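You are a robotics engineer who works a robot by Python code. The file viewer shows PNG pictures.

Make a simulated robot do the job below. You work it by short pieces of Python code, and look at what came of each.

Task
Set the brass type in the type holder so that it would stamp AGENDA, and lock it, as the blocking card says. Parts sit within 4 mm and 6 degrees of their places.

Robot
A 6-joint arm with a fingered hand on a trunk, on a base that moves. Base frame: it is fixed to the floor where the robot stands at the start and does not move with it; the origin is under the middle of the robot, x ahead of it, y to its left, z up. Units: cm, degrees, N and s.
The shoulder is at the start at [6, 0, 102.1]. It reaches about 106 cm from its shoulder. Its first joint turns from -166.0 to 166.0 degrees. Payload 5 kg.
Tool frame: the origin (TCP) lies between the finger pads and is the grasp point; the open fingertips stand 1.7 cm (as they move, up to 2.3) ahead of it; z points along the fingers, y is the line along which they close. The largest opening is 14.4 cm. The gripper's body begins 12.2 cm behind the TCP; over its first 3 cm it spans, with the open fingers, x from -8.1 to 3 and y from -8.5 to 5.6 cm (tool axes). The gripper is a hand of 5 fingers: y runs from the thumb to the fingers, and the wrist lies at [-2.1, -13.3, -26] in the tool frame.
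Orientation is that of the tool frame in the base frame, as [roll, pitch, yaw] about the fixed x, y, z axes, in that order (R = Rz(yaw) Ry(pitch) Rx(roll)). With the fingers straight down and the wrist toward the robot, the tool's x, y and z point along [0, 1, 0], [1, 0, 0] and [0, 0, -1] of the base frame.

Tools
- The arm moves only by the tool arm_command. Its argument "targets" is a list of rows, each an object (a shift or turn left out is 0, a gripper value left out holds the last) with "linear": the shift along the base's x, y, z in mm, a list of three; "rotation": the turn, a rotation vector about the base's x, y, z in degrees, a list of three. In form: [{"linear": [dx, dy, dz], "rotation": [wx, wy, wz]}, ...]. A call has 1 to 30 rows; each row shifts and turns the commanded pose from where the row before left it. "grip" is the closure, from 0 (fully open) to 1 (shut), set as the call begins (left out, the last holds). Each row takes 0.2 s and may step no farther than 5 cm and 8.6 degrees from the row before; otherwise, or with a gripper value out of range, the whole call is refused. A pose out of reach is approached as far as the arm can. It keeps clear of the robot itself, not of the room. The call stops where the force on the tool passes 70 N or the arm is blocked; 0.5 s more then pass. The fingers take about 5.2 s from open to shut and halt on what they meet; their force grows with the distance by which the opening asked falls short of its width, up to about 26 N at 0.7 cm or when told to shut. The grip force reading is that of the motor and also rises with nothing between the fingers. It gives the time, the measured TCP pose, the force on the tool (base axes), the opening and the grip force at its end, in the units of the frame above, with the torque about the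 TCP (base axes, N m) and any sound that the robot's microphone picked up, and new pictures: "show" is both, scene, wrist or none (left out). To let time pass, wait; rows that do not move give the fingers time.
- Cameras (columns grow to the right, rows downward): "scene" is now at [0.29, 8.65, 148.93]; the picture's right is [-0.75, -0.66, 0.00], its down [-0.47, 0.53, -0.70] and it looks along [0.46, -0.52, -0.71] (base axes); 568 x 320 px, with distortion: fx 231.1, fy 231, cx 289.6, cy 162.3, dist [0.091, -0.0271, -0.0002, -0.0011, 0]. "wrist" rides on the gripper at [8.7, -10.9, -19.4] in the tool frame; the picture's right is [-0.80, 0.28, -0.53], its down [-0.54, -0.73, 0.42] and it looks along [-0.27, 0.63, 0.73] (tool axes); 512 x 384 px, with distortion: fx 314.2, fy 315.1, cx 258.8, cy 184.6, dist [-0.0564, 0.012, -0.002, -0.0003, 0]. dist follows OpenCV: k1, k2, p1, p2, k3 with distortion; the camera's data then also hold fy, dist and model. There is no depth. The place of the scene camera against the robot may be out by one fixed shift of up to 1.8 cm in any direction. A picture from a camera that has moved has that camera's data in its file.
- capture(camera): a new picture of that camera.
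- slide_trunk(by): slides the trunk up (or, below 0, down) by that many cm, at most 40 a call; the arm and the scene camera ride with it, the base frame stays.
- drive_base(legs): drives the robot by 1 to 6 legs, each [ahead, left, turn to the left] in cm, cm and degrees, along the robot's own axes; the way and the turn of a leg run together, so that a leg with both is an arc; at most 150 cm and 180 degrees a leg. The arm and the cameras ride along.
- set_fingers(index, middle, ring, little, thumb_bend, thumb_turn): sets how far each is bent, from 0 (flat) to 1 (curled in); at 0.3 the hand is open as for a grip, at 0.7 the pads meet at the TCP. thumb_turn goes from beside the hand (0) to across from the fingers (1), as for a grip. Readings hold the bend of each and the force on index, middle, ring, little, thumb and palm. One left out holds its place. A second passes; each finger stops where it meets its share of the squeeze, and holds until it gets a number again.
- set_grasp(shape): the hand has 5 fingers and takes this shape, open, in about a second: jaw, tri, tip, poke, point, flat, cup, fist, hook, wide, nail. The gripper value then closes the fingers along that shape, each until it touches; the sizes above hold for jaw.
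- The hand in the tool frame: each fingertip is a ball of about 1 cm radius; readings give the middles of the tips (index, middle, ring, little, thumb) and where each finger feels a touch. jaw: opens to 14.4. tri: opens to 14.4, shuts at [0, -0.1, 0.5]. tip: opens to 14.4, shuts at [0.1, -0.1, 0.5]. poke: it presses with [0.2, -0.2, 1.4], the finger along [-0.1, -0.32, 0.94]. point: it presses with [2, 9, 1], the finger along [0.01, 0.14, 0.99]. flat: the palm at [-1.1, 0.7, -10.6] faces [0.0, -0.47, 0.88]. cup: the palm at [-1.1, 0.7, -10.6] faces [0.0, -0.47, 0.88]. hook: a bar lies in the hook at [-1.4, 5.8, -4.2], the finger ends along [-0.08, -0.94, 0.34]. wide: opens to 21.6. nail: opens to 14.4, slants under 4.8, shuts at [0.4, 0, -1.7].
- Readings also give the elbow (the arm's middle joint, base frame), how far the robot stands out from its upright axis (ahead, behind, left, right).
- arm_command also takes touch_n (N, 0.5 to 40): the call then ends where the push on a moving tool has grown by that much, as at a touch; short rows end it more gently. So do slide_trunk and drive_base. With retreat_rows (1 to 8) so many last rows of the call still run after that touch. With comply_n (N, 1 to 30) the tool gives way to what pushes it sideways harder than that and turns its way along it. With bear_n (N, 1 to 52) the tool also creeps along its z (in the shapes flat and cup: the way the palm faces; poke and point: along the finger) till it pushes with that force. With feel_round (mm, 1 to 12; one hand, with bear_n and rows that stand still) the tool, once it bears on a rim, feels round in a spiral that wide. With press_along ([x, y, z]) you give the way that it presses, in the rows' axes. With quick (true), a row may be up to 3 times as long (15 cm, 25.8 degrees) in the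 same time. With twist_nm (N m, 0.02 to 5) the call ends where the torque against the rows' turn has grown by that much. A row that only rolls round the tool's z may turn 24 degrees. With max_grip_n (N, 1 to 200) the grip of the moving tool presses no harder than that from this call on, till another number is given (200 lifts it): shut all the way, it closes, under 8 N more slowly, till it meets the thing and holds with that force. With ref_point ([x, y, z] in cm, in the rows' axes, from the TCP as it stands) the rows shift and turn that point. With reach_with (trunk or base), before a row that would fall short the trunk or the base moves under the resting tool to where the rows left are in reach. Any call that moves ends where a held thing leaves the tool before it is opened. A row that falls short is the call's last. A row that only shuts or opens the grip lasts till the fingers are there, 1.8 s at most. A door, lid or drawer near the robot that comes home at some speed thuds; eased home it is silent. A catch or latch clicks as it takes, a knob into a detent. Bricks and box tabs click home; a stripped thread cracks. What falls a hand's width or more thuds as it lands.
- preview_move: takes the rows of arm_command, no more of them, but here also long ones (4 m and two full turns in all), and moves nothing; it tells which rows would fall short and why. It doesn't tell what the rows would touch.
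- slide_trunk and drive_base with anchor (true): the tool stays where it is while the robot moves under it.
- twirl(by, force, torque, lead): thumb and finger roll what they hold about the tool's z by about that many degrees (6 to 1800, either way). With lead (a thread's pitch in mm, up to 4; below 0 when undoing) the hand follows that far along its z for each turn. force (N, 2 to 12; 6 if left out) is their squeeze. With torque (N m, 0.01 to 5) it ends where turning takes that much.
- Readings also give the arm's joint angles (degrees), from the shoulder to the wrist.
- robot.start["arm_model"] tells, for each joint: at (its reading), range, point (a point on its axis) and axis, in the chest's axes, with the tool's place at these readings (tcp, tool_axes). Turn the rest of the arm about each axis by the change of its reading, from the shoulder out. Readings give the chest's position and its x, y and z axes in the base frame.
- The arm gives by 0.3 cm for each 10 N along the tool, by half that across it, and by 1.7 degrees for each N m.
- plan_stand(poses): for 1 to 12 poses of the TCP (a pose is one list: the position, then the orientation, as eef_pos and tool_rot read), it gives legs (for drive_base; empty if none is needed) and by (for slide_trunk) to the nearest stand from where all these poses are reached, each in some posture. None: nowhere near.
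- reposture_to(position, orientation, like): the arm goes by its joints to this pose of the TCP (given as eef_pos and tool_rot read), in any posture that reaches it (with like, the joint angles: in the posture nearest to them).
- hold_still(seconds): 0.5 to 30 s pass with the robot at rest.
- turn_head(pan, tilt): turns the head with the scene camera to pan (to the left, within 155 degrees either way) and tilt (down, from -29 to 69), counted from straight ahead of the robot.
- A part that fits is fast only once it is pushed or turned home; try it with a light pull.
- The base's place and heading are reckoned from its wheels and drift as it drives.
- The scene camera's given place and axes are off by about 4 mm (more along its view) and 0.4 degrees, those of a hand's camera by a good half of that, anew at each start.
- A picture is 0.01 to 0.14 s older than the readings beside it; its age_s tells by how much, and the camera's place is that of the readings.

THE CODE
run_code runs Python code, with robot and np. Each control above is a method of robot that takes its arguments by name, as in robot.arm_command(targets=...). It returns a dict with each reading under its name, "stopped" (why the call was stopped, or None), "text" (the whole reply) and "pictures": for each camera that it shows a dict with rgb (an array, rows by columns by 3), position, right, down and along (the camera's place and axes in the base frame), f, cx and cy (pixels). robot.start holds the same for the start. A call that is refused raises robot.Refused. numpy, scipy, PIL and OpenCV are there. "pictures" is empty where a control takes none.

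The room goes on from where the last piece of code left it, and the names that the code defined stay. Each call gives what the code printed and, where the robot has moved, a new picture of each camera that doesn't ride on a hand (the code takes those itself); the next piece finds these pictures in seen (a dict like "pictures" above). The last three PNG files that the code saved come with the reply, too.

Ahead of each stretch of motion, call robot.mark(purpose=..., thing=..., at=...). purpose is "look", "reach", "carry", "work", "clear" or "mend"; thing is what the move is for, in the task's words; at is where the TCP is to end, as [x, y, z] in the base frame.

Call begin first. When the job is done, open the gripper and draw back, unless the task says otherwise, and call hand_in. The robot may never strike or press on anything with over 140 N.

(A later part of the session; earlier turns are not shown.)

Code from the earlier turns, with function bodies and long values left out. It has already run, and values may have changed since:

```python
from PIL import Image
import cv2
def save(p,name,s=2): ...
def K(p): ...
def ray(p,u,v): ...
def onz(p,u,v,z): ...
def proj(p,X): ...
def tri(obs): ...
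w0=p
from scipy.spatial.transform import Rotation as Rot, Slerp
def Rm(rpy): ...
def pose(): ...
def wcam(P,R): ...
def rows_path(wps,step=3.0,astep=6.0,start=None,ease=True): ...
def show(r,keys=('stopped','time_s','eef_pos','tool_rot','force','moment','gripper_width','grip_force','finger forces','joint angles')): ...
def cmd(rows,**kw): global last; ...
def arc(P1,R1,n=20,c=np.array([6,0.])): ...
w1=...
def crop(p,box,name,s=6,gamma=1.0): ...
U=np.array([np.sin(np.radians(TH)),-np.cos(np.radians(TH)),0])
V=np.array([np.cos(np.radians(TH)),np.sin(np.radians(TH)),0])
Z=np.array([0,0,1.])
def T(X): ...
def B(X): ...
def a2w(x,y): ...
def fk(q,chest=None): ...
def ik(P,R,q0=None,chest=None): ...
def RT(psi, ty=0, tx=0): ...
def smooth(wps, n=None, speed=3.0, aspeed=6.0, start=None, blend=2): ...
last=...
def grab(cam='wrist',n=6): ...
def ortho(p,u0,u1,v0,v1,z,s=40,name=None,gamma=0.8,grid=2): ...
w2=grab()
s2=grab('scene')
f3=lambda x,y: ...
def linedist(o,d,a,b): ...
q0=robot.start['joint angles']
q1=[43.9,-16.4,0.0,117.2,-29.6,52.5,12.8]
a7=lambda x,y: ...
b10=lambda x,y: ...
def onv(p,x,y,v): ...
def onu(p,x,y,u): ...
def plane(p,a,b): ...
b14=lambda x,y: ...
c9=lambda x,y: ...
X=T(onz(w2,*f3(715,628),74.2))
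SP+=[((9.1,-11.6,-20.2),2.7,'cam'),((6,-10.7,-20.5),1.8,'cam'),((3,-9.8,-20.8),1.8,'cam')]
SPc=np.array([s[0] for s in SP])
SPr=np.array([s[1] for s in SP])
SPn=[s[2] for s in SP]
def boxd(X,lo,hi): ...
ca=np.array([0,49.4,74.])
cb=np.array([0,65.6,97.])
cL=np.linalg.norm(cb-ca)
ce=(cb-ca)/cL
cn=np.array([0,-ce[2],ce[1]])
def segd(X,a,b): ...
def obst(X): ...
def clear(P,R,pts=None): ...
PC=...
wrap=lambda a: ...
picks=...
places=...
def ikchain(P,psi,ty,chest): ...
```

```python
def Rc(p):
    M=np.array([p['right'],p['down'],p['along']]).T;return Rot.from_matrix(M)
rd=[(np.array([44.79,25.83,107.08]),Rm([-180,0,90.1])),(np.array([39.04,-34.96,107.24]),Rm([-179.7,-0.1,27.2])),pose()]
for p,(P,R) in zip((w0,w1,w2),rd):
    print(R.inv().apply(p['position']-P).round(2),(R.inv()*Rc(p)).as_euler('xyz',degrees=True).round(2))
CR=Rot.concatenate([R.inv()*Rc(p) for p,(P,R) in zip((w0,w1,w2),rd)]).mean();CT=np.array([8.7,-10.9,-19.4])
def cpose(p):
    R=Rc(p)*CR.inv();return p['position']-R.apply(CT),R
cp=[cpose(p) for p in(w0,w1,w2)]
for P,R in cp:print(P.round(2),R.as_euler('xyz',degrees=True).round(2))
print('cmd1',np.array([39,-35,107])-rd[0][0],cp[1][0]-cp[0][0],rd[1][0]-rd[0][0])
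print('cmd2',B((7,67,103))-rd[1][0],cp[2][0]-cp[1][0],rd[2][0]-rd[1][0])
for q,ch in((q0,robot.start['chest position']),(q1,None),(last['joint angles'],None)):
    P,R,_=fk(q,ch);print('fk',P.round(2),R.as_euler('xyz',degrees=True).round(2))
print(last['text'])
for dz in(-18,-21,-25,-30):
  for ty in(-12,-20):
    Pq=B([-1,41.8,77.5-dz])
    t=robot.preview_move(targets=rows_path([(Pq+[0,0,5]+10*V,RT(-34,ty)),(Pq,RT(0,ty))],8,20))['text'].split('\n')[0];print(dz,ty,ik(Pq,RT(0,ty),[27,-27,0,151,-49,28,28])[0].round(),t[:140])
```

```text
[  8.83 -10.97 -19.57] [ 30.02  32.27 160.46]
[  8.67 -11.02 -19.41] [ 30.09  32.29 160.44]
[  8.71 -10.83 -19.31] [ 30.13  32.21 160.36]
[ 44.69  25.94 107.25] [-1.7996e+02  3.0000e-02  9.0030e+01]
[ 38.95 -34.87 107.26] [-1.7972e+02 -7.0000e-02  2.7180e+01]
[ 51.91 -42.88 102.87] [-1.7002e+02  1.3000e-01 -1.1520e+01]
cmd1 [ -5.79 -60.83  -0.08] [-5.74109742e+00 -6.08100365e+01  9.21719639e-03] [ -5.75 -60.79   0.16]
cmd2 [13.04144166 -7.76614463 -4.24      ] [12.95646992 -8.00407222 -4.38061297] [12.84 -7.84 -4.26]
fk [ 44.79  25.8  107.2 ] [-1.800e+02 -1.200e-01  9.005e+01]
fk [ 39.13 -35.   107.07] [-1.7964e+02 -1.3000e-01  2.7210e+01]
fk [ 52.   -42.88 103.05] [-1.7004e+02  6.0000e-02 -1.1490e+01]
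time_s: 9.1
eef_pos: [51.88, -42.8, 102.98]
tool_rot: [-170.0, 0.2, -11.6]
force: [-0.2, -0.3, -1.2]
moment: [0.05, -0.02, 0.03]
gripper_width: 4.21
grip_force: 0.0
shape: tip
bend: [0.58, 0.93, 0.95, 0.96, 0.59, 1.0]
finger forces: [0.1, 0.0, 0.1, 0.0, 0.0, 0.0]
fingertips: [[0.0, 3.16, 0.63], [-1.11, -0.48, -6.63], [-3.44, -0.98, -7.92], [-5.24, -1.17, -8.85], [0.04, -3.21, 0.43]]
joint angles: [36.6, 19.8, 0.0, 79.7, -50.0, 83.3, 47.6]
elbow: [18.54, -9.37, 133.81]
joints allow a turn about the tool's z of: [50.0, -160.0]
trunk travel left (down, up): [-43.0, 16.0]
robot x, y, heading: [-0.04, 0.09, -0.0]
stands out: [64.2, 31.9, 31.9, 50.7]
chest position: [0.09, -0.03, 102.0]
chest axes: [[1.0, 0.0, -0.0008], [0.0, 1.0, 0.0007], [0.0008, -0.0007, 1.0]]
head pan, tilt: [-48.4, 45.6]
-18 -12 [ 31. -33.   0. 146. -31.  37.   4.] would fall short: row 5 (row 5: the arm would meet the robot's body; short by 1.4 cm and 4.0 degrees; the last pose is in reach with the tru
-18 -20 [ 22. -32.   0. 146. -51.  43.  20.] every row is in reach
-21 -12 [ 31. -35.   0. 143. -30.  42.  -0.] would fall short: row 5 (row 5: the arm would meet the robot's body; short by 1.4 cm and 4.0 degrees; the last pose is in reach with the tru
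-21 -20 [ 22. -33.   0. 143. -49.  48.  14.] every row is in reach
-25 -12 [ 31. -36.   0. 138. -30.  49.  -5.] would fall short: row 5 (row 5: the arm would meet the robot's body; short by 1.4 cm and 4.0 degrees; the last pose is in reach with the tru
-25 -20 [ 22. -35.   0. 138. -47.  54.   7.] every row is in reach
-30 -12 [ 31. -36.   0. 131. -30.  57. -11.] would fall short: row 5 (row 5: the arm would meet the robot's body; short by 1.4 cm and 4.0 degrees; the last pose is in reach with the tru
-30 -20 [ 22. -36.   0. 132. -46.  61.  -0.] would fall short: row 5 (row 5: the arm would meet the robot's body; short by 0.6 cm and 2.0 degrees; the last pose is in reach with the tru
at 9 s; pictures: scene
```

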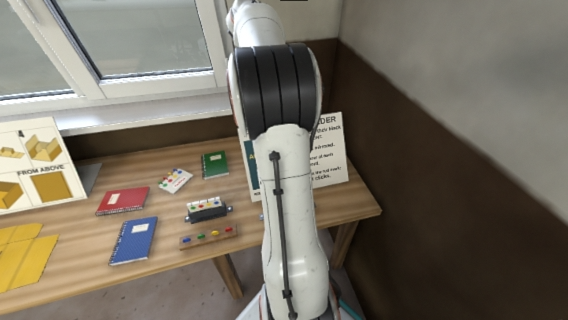

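```python
def check(rows,verbose=False,start=None,q=None,chest=None):
    P,R=start if start else pose();q=np.array(q if q is not None else last['joint angles'],float);worst=(99,);out=[]
    for i,r in enumerate(rows):
        P=P+np.array(r['linear'])/10;R=Rot.from_rotvec(r['rotation'],degrees=True)*R
        q,e=ik(P,R,q,chest);c=clear(P,R,fk(q,chest)[2]);out.append(c[0])
        if verbose:print(i,T(P).round(1),q.round().astype(int),round(e,1),c)
        if c[0]<worst[0]:worst=c+(i,)
    print('rows',len(rows),'worst',worst,'end',c,q.round().astype(int))
    return worst[0]
def fl(x): return [round(float(a),2) for a in x]
def go(wps,purpose,thing,minc=0.8,speed=3.0,aspeed=6.0,n=None,**kw):
    rows=smooth([(B(p),R) for p,R in wps],n=n,speed=speed,aspeed=aspeed)
    c=check(rows);t=robot.preview_move(targets=rows)['text'].split('\n')[0]
    if c<minc or not t.startswith('every'): print('NOT MOVED',t);return None
    robot.mark(purpose=purpose,thing=thing,at=fl(B(wps[-1][0])))
    return cmd(rows,**kw)
for ty in(-9,-6,-3,0,3):
    R=RT(-80,ty);print(ty,clear(B([15.85,78.3,76.2]),R))
R=RT(-80,-2)
r=go([((12,76,100),RT(-76,-1,4)),((15.6,78.3,92),R),((15.9,78.3,80.5),R)],'reach','grey spacer',grip=0.82,speed=2.5)
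if r:
    print(r['fingertips']);w3=grab();crop(w3,(0,0,512,384),'w.png',3,0.7);ortho(w3,4,26,70,84,76.1,60,'a.png',0.6,1)
```

```text
-9 (0.0, 'sill', 'cam')
-6 (0.6, 'sill', 'cam')
-3 (1.1, 'sill', 'cam')
0 (1.6, 'sill', 'cam')
3 (2.1, 'sill', 'cam')
rows 15 worst (2.9, 'wall', 'cam', 9) end (2.9, 'wall', 'cam') [ 39  54   0  60 -62  75  71]
{'stopped': None, 'time_s': 12.5, 'eef_pos': [56.8, -56.41, 80.32], 'tool_rot': [179.8, 2.0, -23.5], 'force': [0.3, -0.2, 0.7], 'moment': [0.0, -0.03, 0.01], 'gripper_width': 2.61, 'grip_force': 0.0, 'finger forces': [0.0, 0.0, 0.0, 0.1, 0.0, 0.0], 'joint angles': [38.4, 54.0, 0.0, 60.0, -62.3, 75.1, 71.7]}
[[0.15, 2.22, 0.62], [-1.41, -0.53, -6.73], [-3.44, -0.98, -7.92], [-5.24, -1.17, -8.85], [-0.01, -2.41, 0.34]]
at 12 s; pictures: scene, w.png, a.png
```

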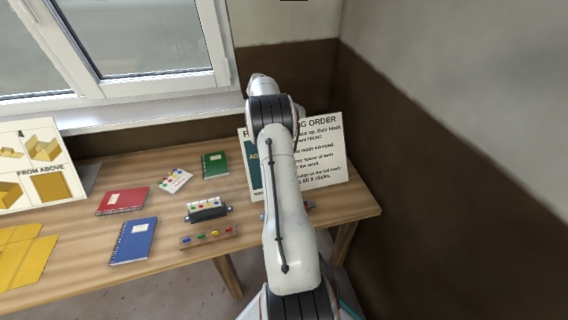

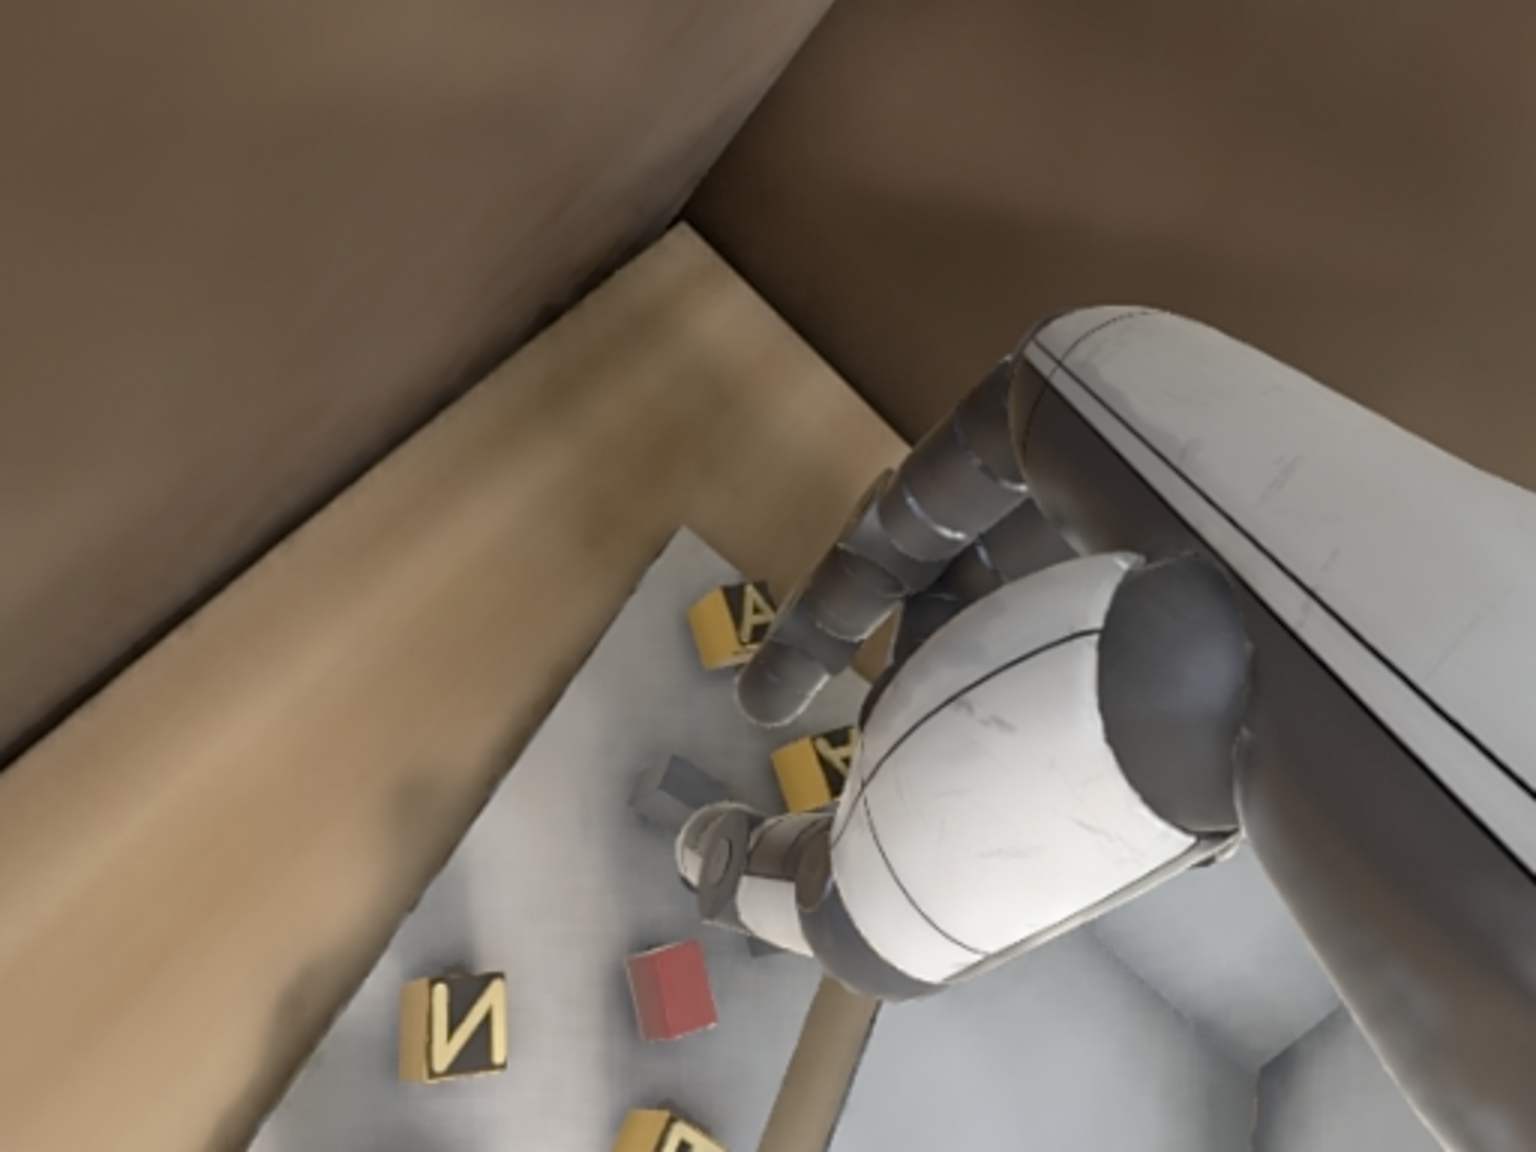

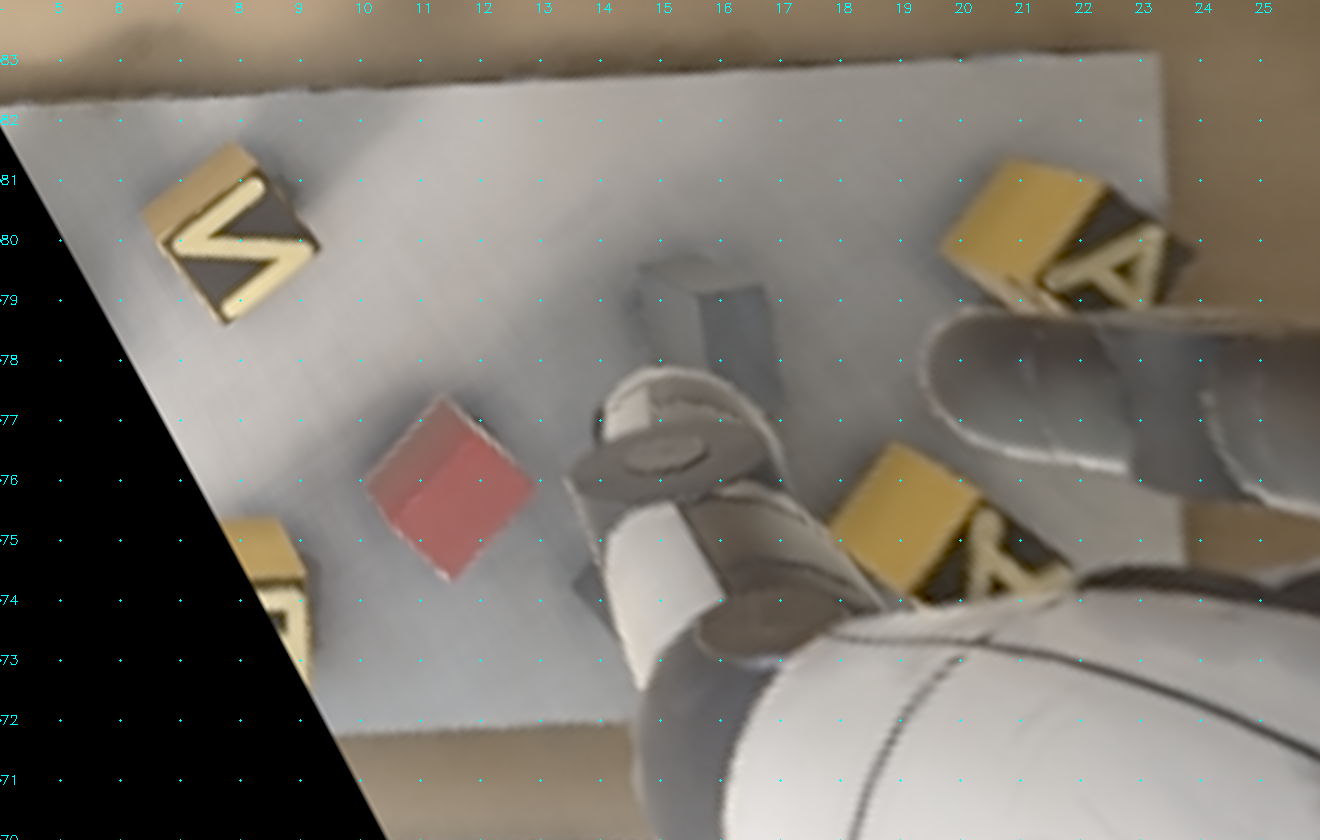

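```python
def o2p(p,u0,v1,z,s):
    return lambda x,y:(p,*proj(p,B([u0+x/s,v1-y/s,z]))[0])
O2=o2p(w2,-7,85,76.7,45);O3=o2p(w3,4,84,76.1,60)
for nm,o in dict(S1FL=[O2(1000,262),O3(699,293)],S1FR=[O2(1045,254),O3(764,283)],S1bot=[O2(964,270),O3(638,264)],trayFR=[O2(1362,112),O3(1160,51)],
  Wfar=[O2(838,360),O3(479,425)],Wr=[O2(882,400),O3(536,484)],Nfar=[O2(680,166),O3(258,169)],Nr=[O2(724,222),O3(321,247)],Nn=[O2(655,278),O3(225,324)],A1far=[O2(1297,178),O3(1107,183)],A1r=[O2(1363,230),O3(1196,248)],A1bl=[O2(1200,262),O3(941,250)],
  A2far=[O2(1205,404),O3(982,494)],A2bl=[O2(1113,472),O3(829,524)],tab=[(w2,*f3(641,228)),(w3,*f3(682,221))]).items():
    X,e=tri(o);print(nm,T(X).round(2),e)
def view(p,box,name,s=10,lines=(),tips=True,lo=0,hi=255,gamma=0.7,pts=()):
    x0,y0,x1,y1=box
    a=cv2.resize(p['rgb'][y0:y1,x0:x1].astype(np.float32),None,fx=s,fy=s,interpolation=cv2.INTER_CUBIC)
    a=np.ascontiguousarray((255*np.clip((a-lo)/(hi-lo),0,1)**gamma).astype(np.uint8))
    px=lambda X:(proj(p,X)-[x0,y0]+.5)*s-.5
    for L,col in lines:
        cv2.polylines(a,[np.round(px(L)*16).astype(np.int32)],False,col,1,cv2.LINE_AA,4)
    if tips:
        P,R=cpose(p)
        for t in p['tips'][[0,4]]:
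            X=P+R.apply(t);d=(X-p['position'])@p['along'];c=px(X)[0]
            cv2.circle(a,tuple(int(round(x)) for x in c),int(1.0*p['f']/d*s),(0,255,0),1);cv2.circle(a,tuple(int(round(x)) for x in c),2,(0,255,0),-1)
    Image.fromarray(a).save(name)
    return lambda x,y:(p,x0+(x+.5)/s-.5,y0+(y+.5)/s-.5)
view(w3,(190,185,300,310),'a.png',9);view(w3,(125,300,250,375),'b.png',11)
print(T(cpose(w3)[0]),T(pose()[0]),cpose(w3)[1].as_euler('xyz',degrees=True))
```

```text
S1FL [15.35 79.23 76.52] [array([ 0.2, -0.3]), array([-0.4,  0.8])]
S1FR [16.34 79.41 76.6 ] [array([ 0.3, -0.4]), array([-0.4,  1. ])]
S1bot [15.14 79.28 74.9 ] [array([ 0.2, -0.3]), array([-0.4,  0.7])]
trayFR [24.38 82.97 74.79] [array([ 0.1, -0.3]), array([-0.1,  0.6])]
Wfar [11.78 77.04 76.42] [array([ 0.3, -0.3]), array([-0.6,  1. ])]
Wr [12.69 76.13 76.57] [array([ 0.2, -0.2]), array([-0.3,  0.6])]
Nfar [ 8.13 81.31 76.71] [array([ 0.2, -0.1]), array([-0.4,  0.5])]
Nr [ 9.12 80.06 76.77] [array([ 0.3, -0.2]), array([-0.6,  0.7])]
Nn [ 7.58 78.81 76.76] [array([ 0.2, -0.1]), array([-0.5,  0.6])]
A1far [21.83 81.07 76.78] [array([ 0.1, -0.3]), array([-0.1,  0.6])]
A1r [23.42 79.96 76.58] [array([ 0.1, -0.4]), array([-0.2,  0.8])]
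A1bl [20.63 79.48 74.71] [array([ 0. , -0.1]), array([-0.1,  0.2])]
A2far [19.8  76.04 76.78] [array([ 0.2, -0.3]), array([-0.2,  0.7])]
A2bl [18.65 74.62 74.67] [array([ 0.1, -0.2]), array([-0.2,  0.4])]
tab [37.66 91.03 73.89] [array([-0.1, -0.3]), array([0.1, 0.5])]
[15.8452053  78.41536387 80.38856742] [15.82646193 78.47197718 80.32      ] [179.75034199   1.97230925 -23.52763469]
at 12 s; pictures: a.png, b.png
```

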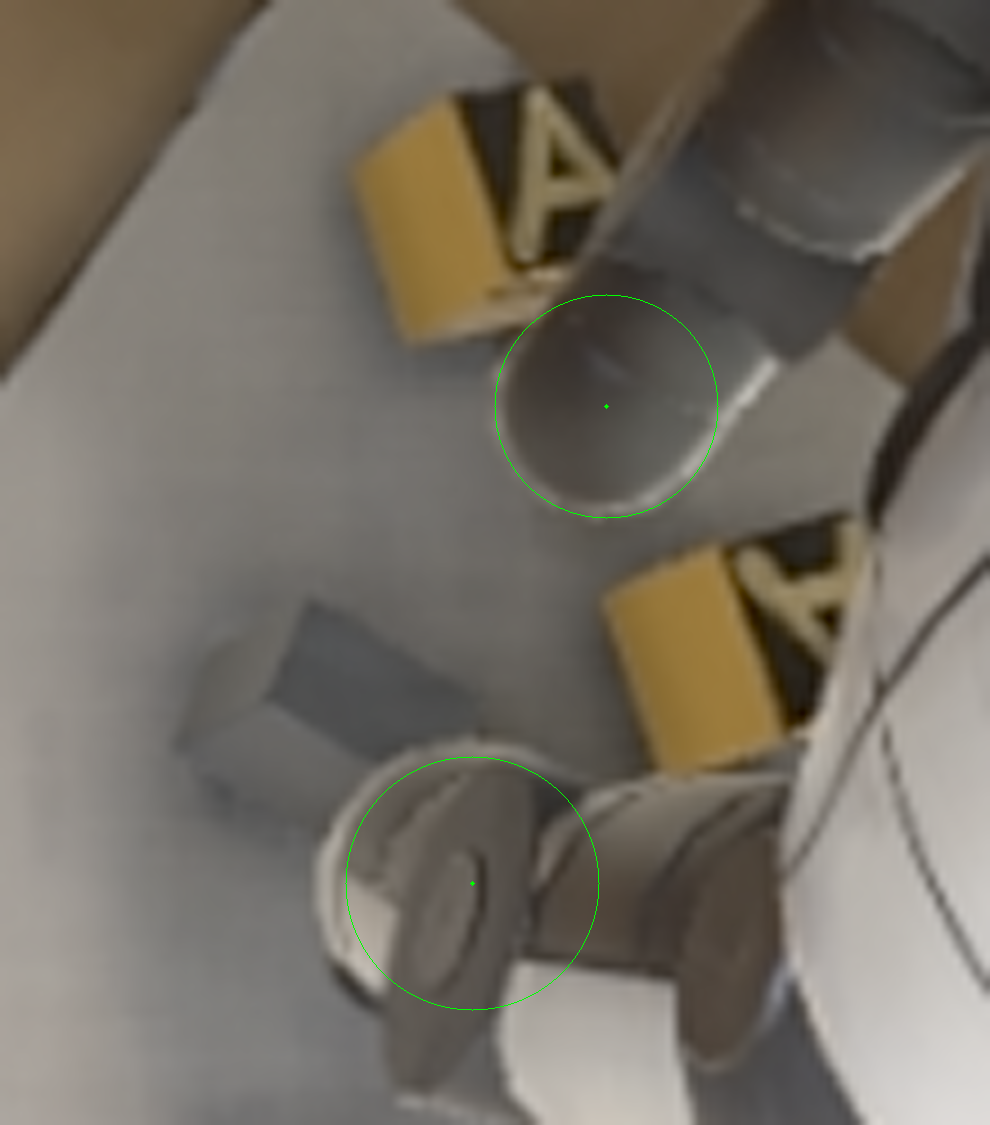

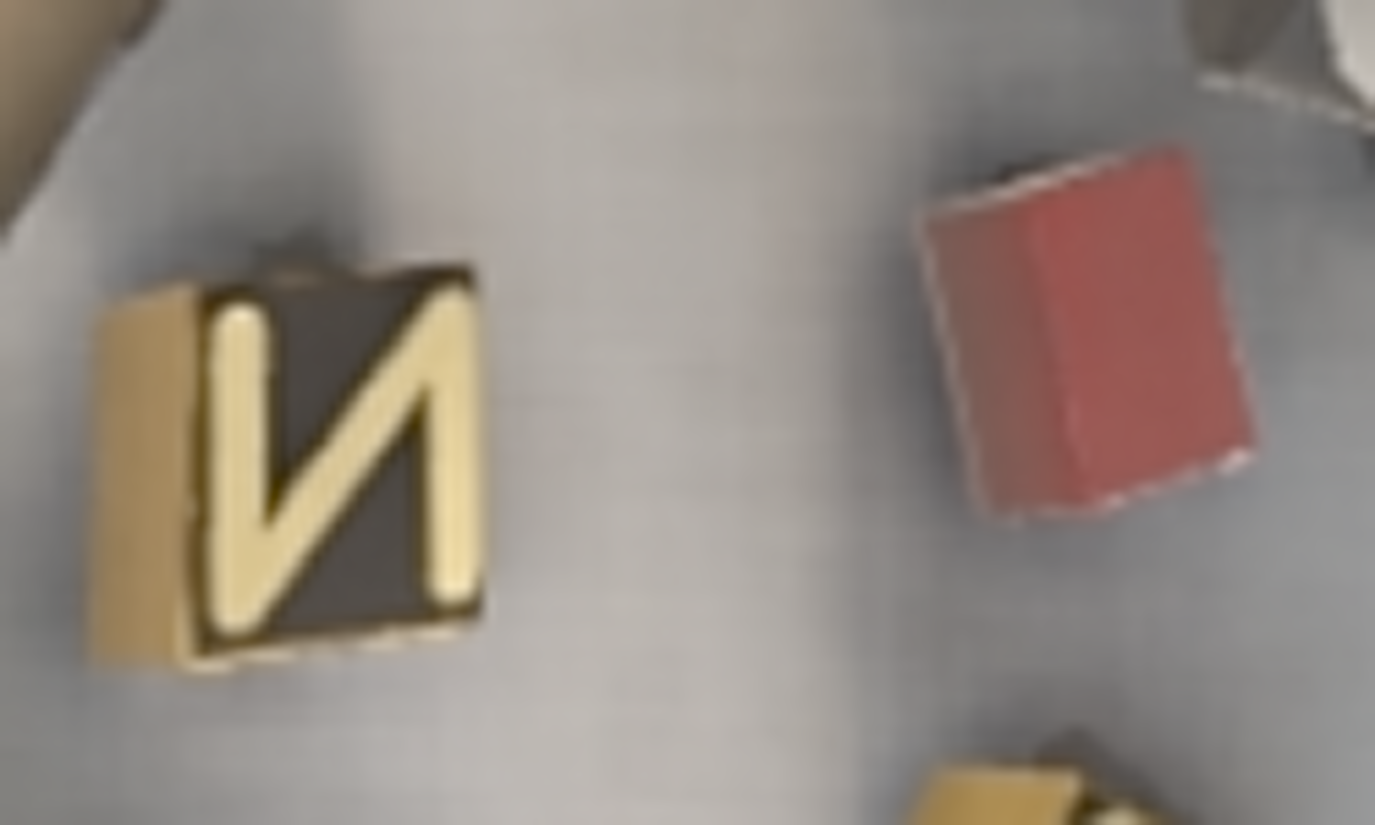

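```python
PIN=np.array([0.06,-0.03,0.48])
def tcp(pt,R): return np.array(pt,float)-T(R.apply(PIN))
_pose=pose
CUR={}
def pose():
    t=last['time_s']
    if t not in CUR:
        p=robot.capture(camera='wrist')['pictures']['wrist'];CUR[t]=cpose(p)
    return CUR[t][0].copy(),CUR[t][1]
def pinch():
    P,R=pose();return T(P+R.apply(PIN)).round(2)
still=lambda n:[{'linear':[0,0,0],'rotation':[0,0,0]}]*n
R=RT(-80,3,-3)
r=go([(tcp((16.02,78.34,78.0),R),R),(tcp((16.02,78.34,76.15),R),R)],'reach','grey spacer',speed=0.9,aspeed=2,touch_n=4)
print(pinch())
w4=grab();view(w4,(190,185,300,310),'a.png',9)
```

```text
rows 7 worst (1.5, 'sill', 'cam', 6) end (1.5, 'sill', 'cam') [ 38  53   0  69 -66  64  87]
{'stopped': None, 'time_s': 14.7, 'eef_pos': [56.62, -56.52, 76.71], 'tool_rot': [177.0, -2.9, -23.5], 'force': [0.7, -0.4, 2.0], 'moment': [0.05, -0.04, 0.0], 'gripper_width': 3.13, 'grip_force': 0.0, 'finger forces': [0.0, 0.0, 0.0, 0.1, 2.4, 0.0], 'joint angles': [38.0, 53.0, 0.0, 68.7, -65.8, 64.5, 86.7]}
[16.02 78.46 76.15]
at 15 s; pictures: scene, a.png
```

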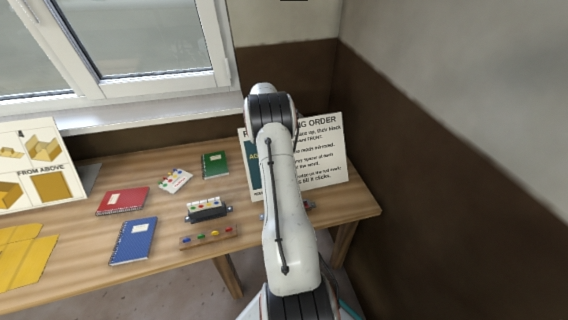

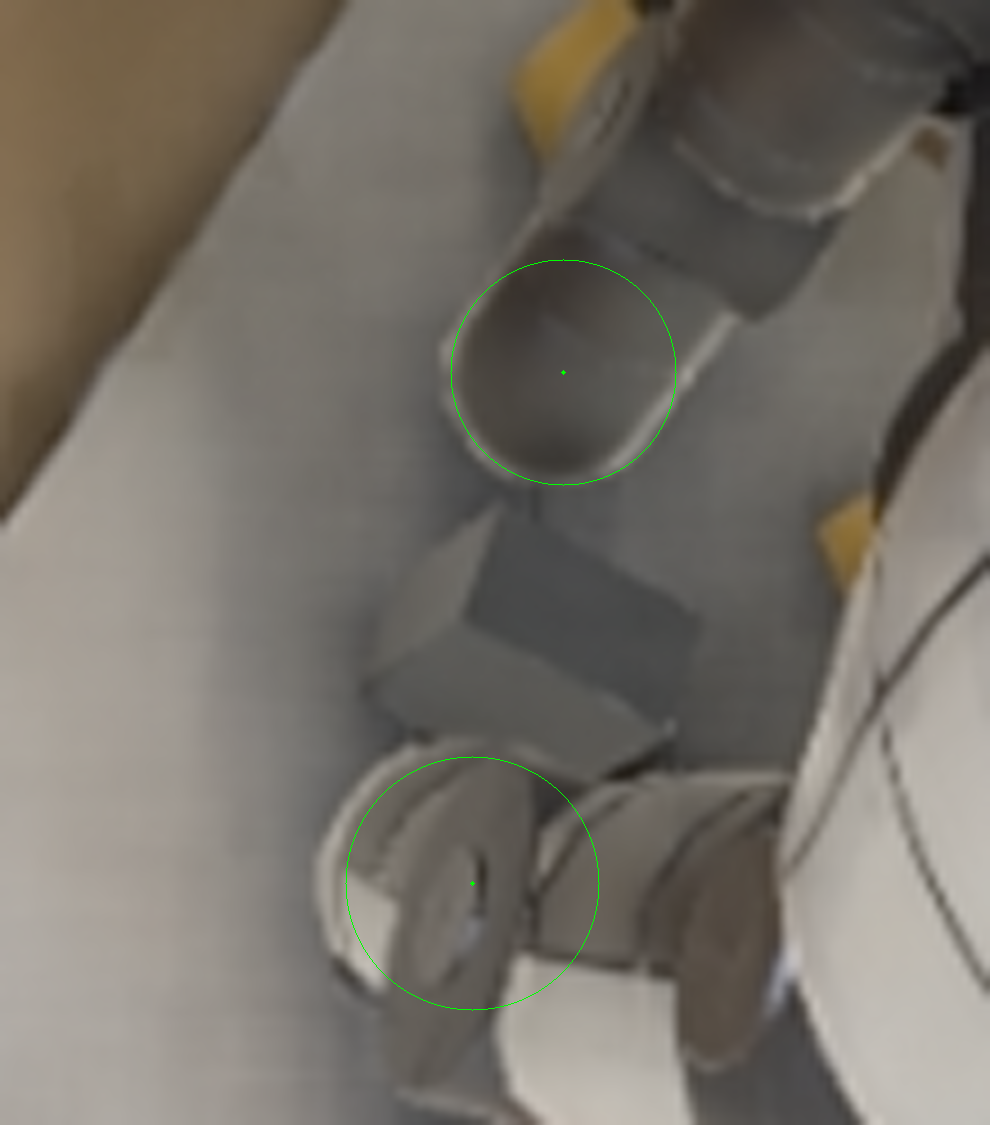

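```python
print(last['text'])
crop(w4,(0,0,512,384),'w.png',3,0.7);ortho(w4,4,26,70,84,76.55,60,'a.png',0.6,1)
```

```text
time_s: 14.7
eef_pos: [56.62, -56.52, 76.71]
tool_rot: [177.0, -2.9, -23.5]
force: [0.7, -0.4, 2.0]
moment: [0.05, -0.04, 0.0]
gripper_width: 3.13
grip_force: 0.0
shape: tip
bend: [0.63, 0.93, 0.95, 0.96, 0.63, 1.0]
finger forces: [0.0, 0.0, 0.0, 0.1, 2.4, 0.0]
fingertips: [[0.68, 2.22, 0.54], [-1.76, -0.48, -6.73], [-3.44, -0.98, -7.92], [-5.24, -1.17, -8.85], [-0.01, -2.41, 0.34]]
touch: [-, -, -, -, [0.47, -2.75, 1.87]]
joint angles: [38.0, 53.0, 0.0, 68.7, -65.8, 64.5, 86.7]
elbow: [30.0, -18.97, 119.92]
joints allow a turn about the tool's z of: [40.0, -50.0]
trunk travel left (down, up): [-43.0, 16.0]
robot x, y, heading: [-0.04, 0.09, -0.0]
stands out: [71.0, 31.9, 31.9, 62.7]
chest position: [0.13, -0.06, 102.01]
chest axes: [[1.0, 0.0, -0.0011], [0.0, 1.0, 0.001], [0.0011, -0.001, 1.0]]
head pan, tilt: [-48.4, 45.6]
at 15 s; pictures: w.png, a.png
```

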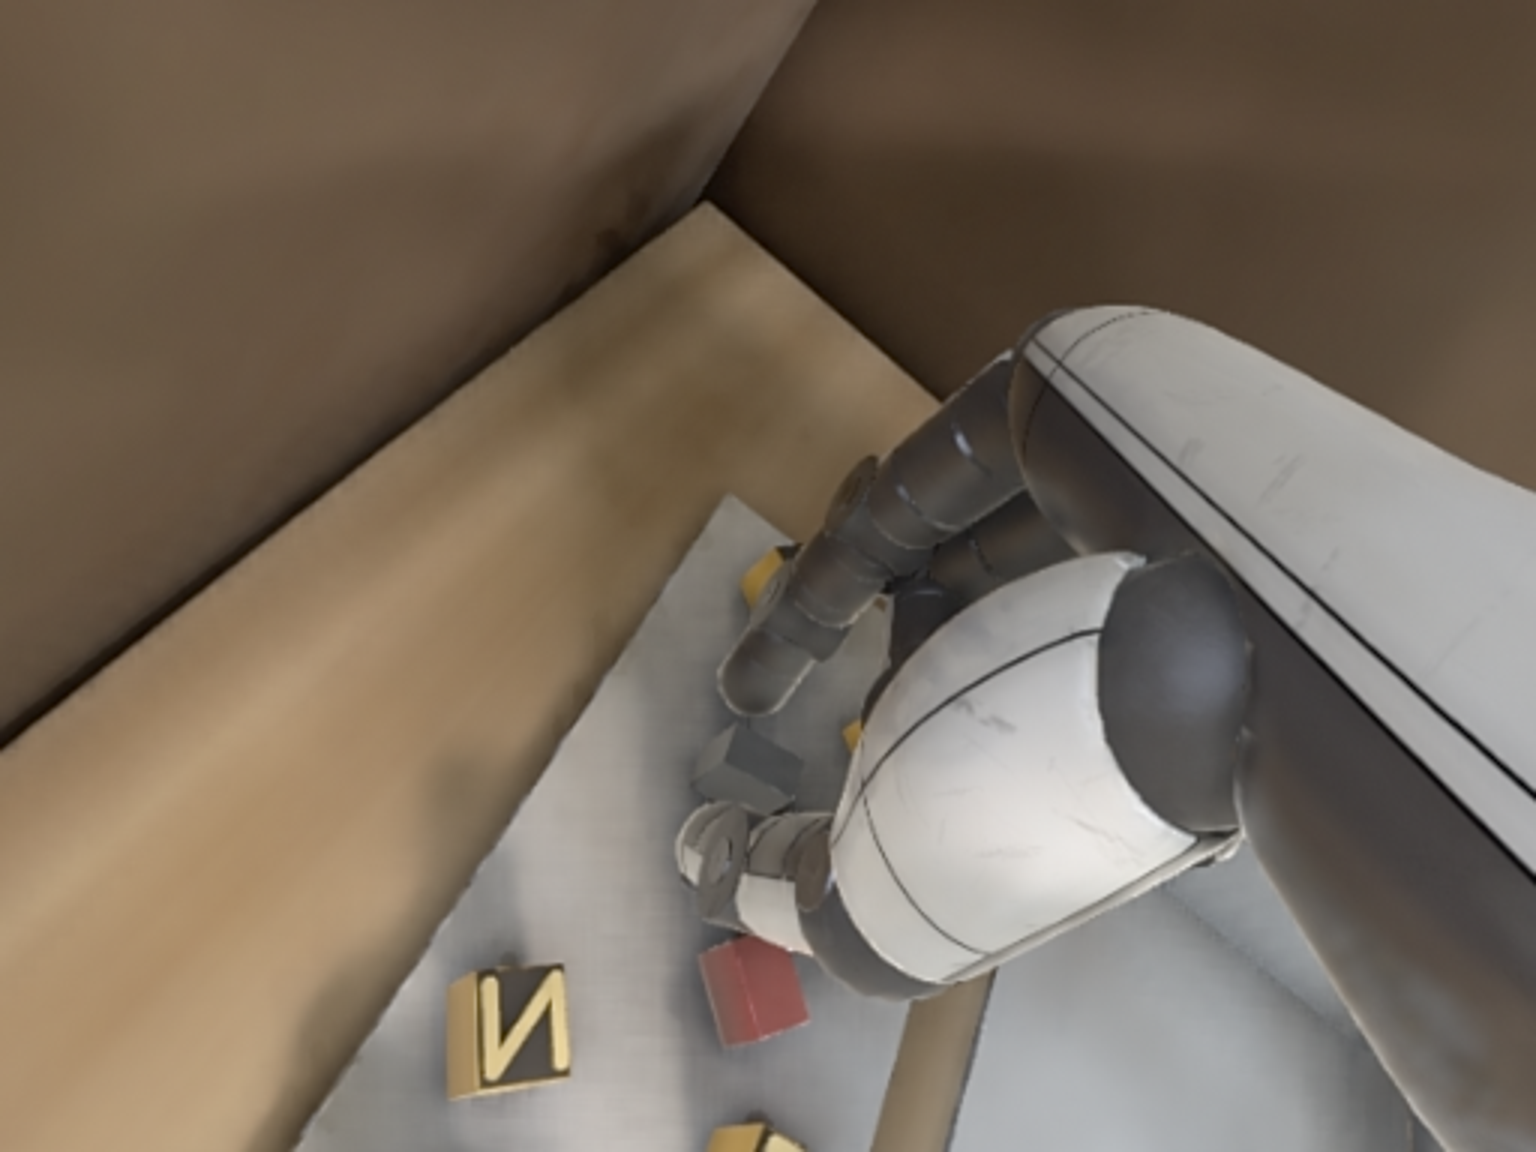

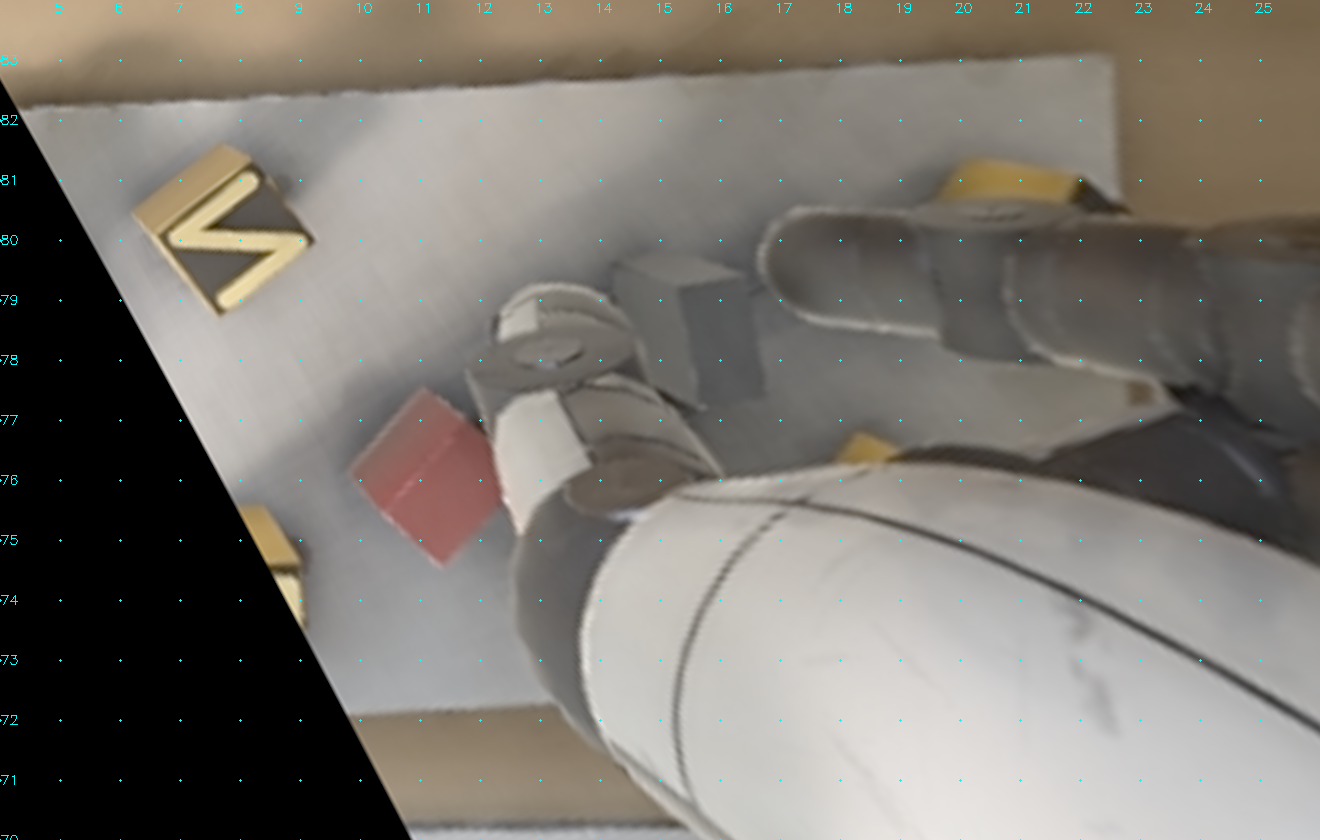

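```python
def shift(d,n=1): return [{'linear':fl(B(d)*10/n),'rotation':[0,0,0]}]*n
robot.mark(purpose='reach',thing='grey spacer',at=fl(pose()[0]+B([0,-.15,.08])))
r=cmd(shift([0.02,-.15,.08])+still(2),grip=0.88,max_grip_n=6);print(r['bend'],r['fingertips'],r.get('touch'),pinch())
w4=grab();view(w4,(190,185,300,310),'a.png',9)
```

```text
{'stopped': None, 'time_s': 15.8, 'eef_pos': [56.33, -56.41, 76.59], 'tool_rot': [177.1, -2.8, -23.4], 'force': [0.3, 1.1, -0.1], 'moment': [0.02, 0.0, 0.0], 'gripper_width': 3.24, 'grip_force': 0.1, 'finger forces': [0.1, 0.0, 0.0, 0.0, 0.1, 0.1], 'joint angles': [38.0, 52.7, 0.0, 69.4, -66.0, 64.3, 87.0]}
[0.65, 0.97, 0.99, 1.0, 0.65, 1.0] [[0.94, 2.15, 0.4], [-1.92, -0.75, -7.57], [-3.56, -0.89, -8.74], [-5.11, -1.05, -9.54], [0.08, -1.5, 0.21]] None [15.95 78.23 76.12]
at 19 s; pictures: scene, a.png
```

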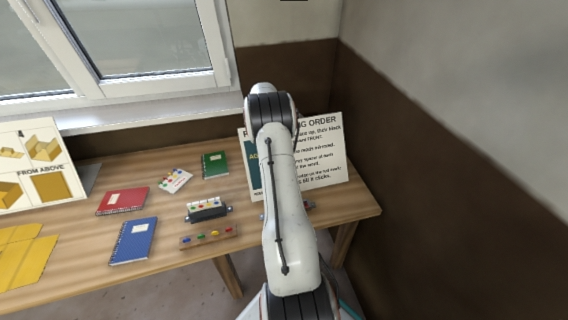

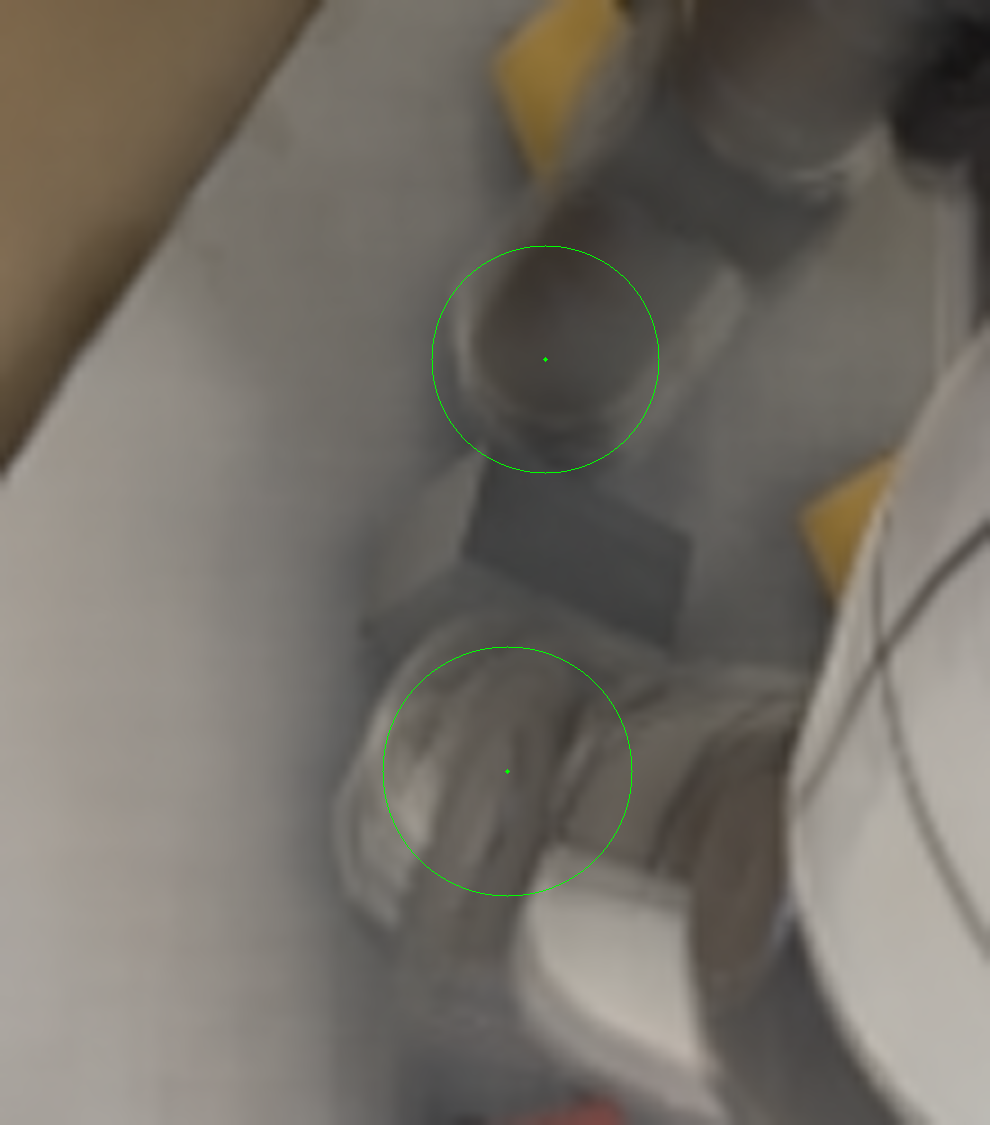

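```python
last=robot.hold_still(seconds=0.5);print(last['text'])
w4=grab(n=2);view(w4,(190,130,340,310),'a.png',7);print(w4['sd'])
```

```text
time_s: 21.3
eef_pos: [56.35, -56.41, 76.61]
tool_rot: [177.1, -2.8, -23.4]
force: [1.1, -0.1, 0.1]
mean force: [0.17, 0.15, 0.19]
moment: [0.0, -0.04, -0.02]
gripper_width: 2.81
grip_force: 6.3
shape: tip
bend: [0.64, 1.0, 1.0, 1.0, 0.65, 1.0]
finger forces: [0.0, 0.0, 0.1, 0.0, 0.2, 0.0]
fingertips: [[0.29, 2.36, 0.43], [-1.95, -0.29, -8.46], [-3.68, -0.62, -9.29], [-5.44, -0.73, -10.12], [0.18, -1.19, 0.25]]
joint angles: [38.0, 52.7, 0.0, 69.3, -66.0, 64.3, 87.0]
elbow: [30.06, -18.66, 120.42]
trunk travel left (down, up): [-43.0, 16.0]
robot x, y, heading: [-0.04, 0.09, -0.0]
stands out: [70.9, 31.9, 31.9, 62.6]
chest position: [0.13, -0.07, 102.0]
chest axes: [[1.0, 0.0, -0.0012], [0.0, 1.0, 0.0011], [0.0012, -0.0011, 1.0]]
head pan, tilt: [-48.4, 45.6]
2.31518816947937
at 23 s; pictures: scene, a.png
```

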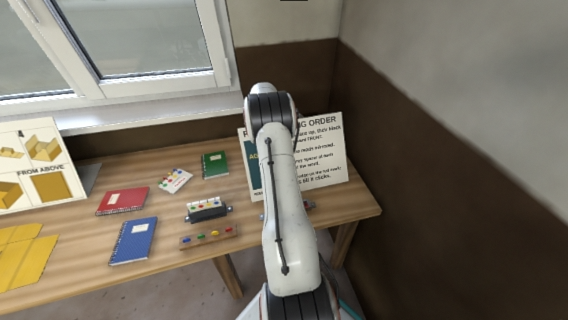

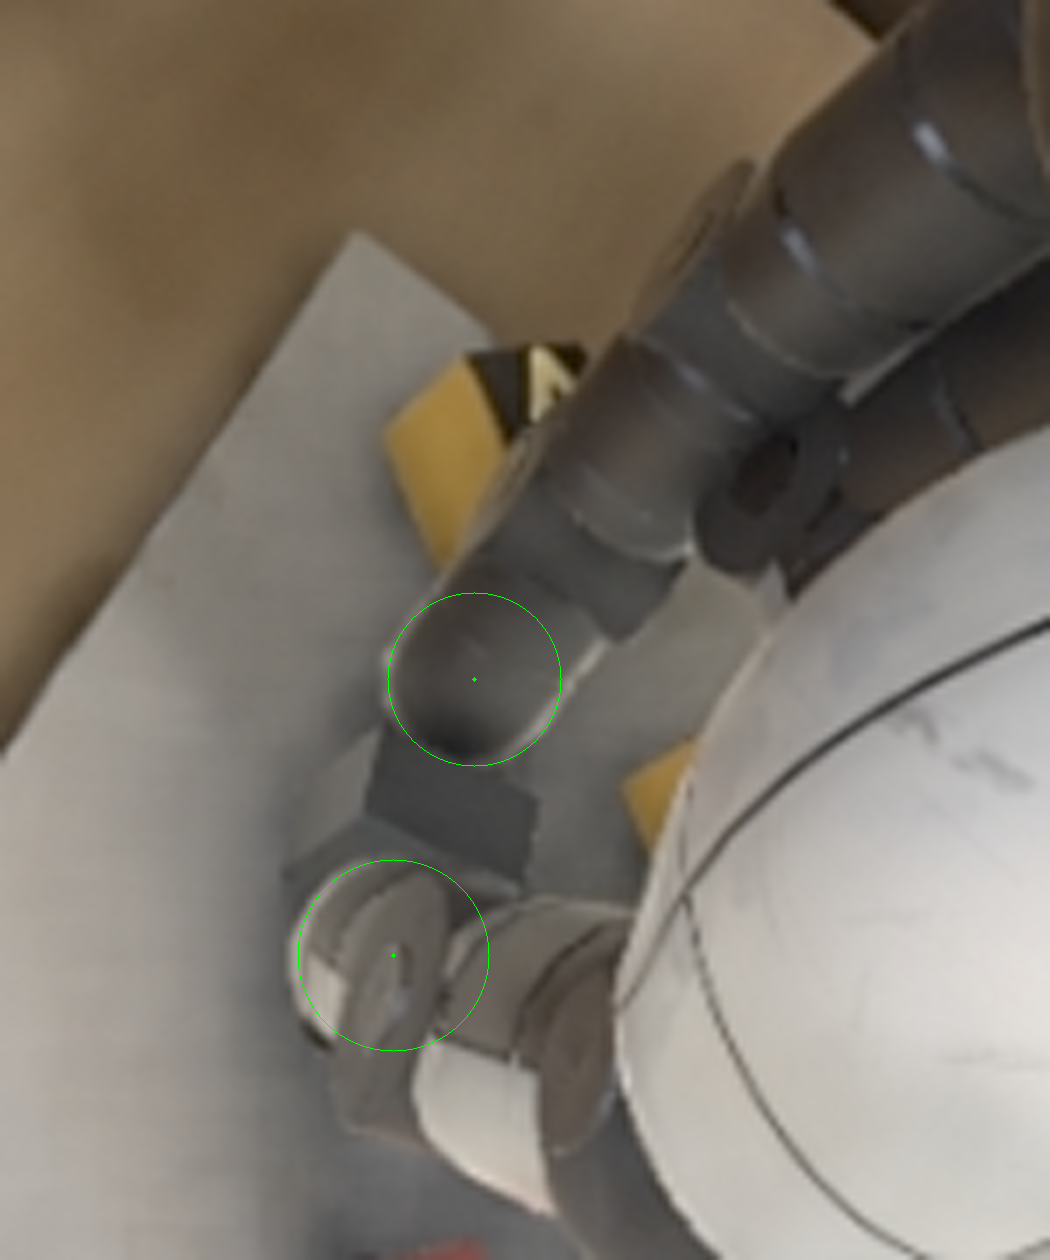

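```python
def fing(r=None):
    r=r or last;print('t',r['time_s'],'w',r['gripper_width'],'gf',r['grip_force'],r['bend'],r['finger forces'],r['fingertips'][0],r['fingertips'][1],r['fingertips'][4],r.get('touch'))
last=robot.arm_command(targets=still(3),grip=1.0,max_grip_n=8);fing()
last=robot.hold_still(seconds=0.5);fing()
w4=grab(n=1);view(w4,(190,130,340,310),'a.png',7)
```

```text
t 27.5 w 1.93 gf 8.1 [0.61, 1.0, 1.0, 1.0, 0.71, 1.0] [3.1, 0.0, 0.0, 0.1, 3.3, 0.0] [0.19, 2.72, 0.48] [-1.39, -0.5, -8.3] [0.02, -0.1, 0.24] [[0.1, 1.92, 0.46], None, None, None, [0.07, 0.71, 0.28]]
t 28.0 w 1.94 gf 8.1 [0.6, 1.0, 1.0, 1.0, 0.71, 1.0] [3.8, 0.1, 0.0, 0.0, 3.9, 0.0] [0.12, 2.7, 0.54] [-1.17, -0.21, -8.37] [0.02, -0.1, 0.24] [[0.09, 1.91, 0.43], None, None, None, [0.0, 0.7, 0.28]]
at 28 s; pictures: scene, a.png
```

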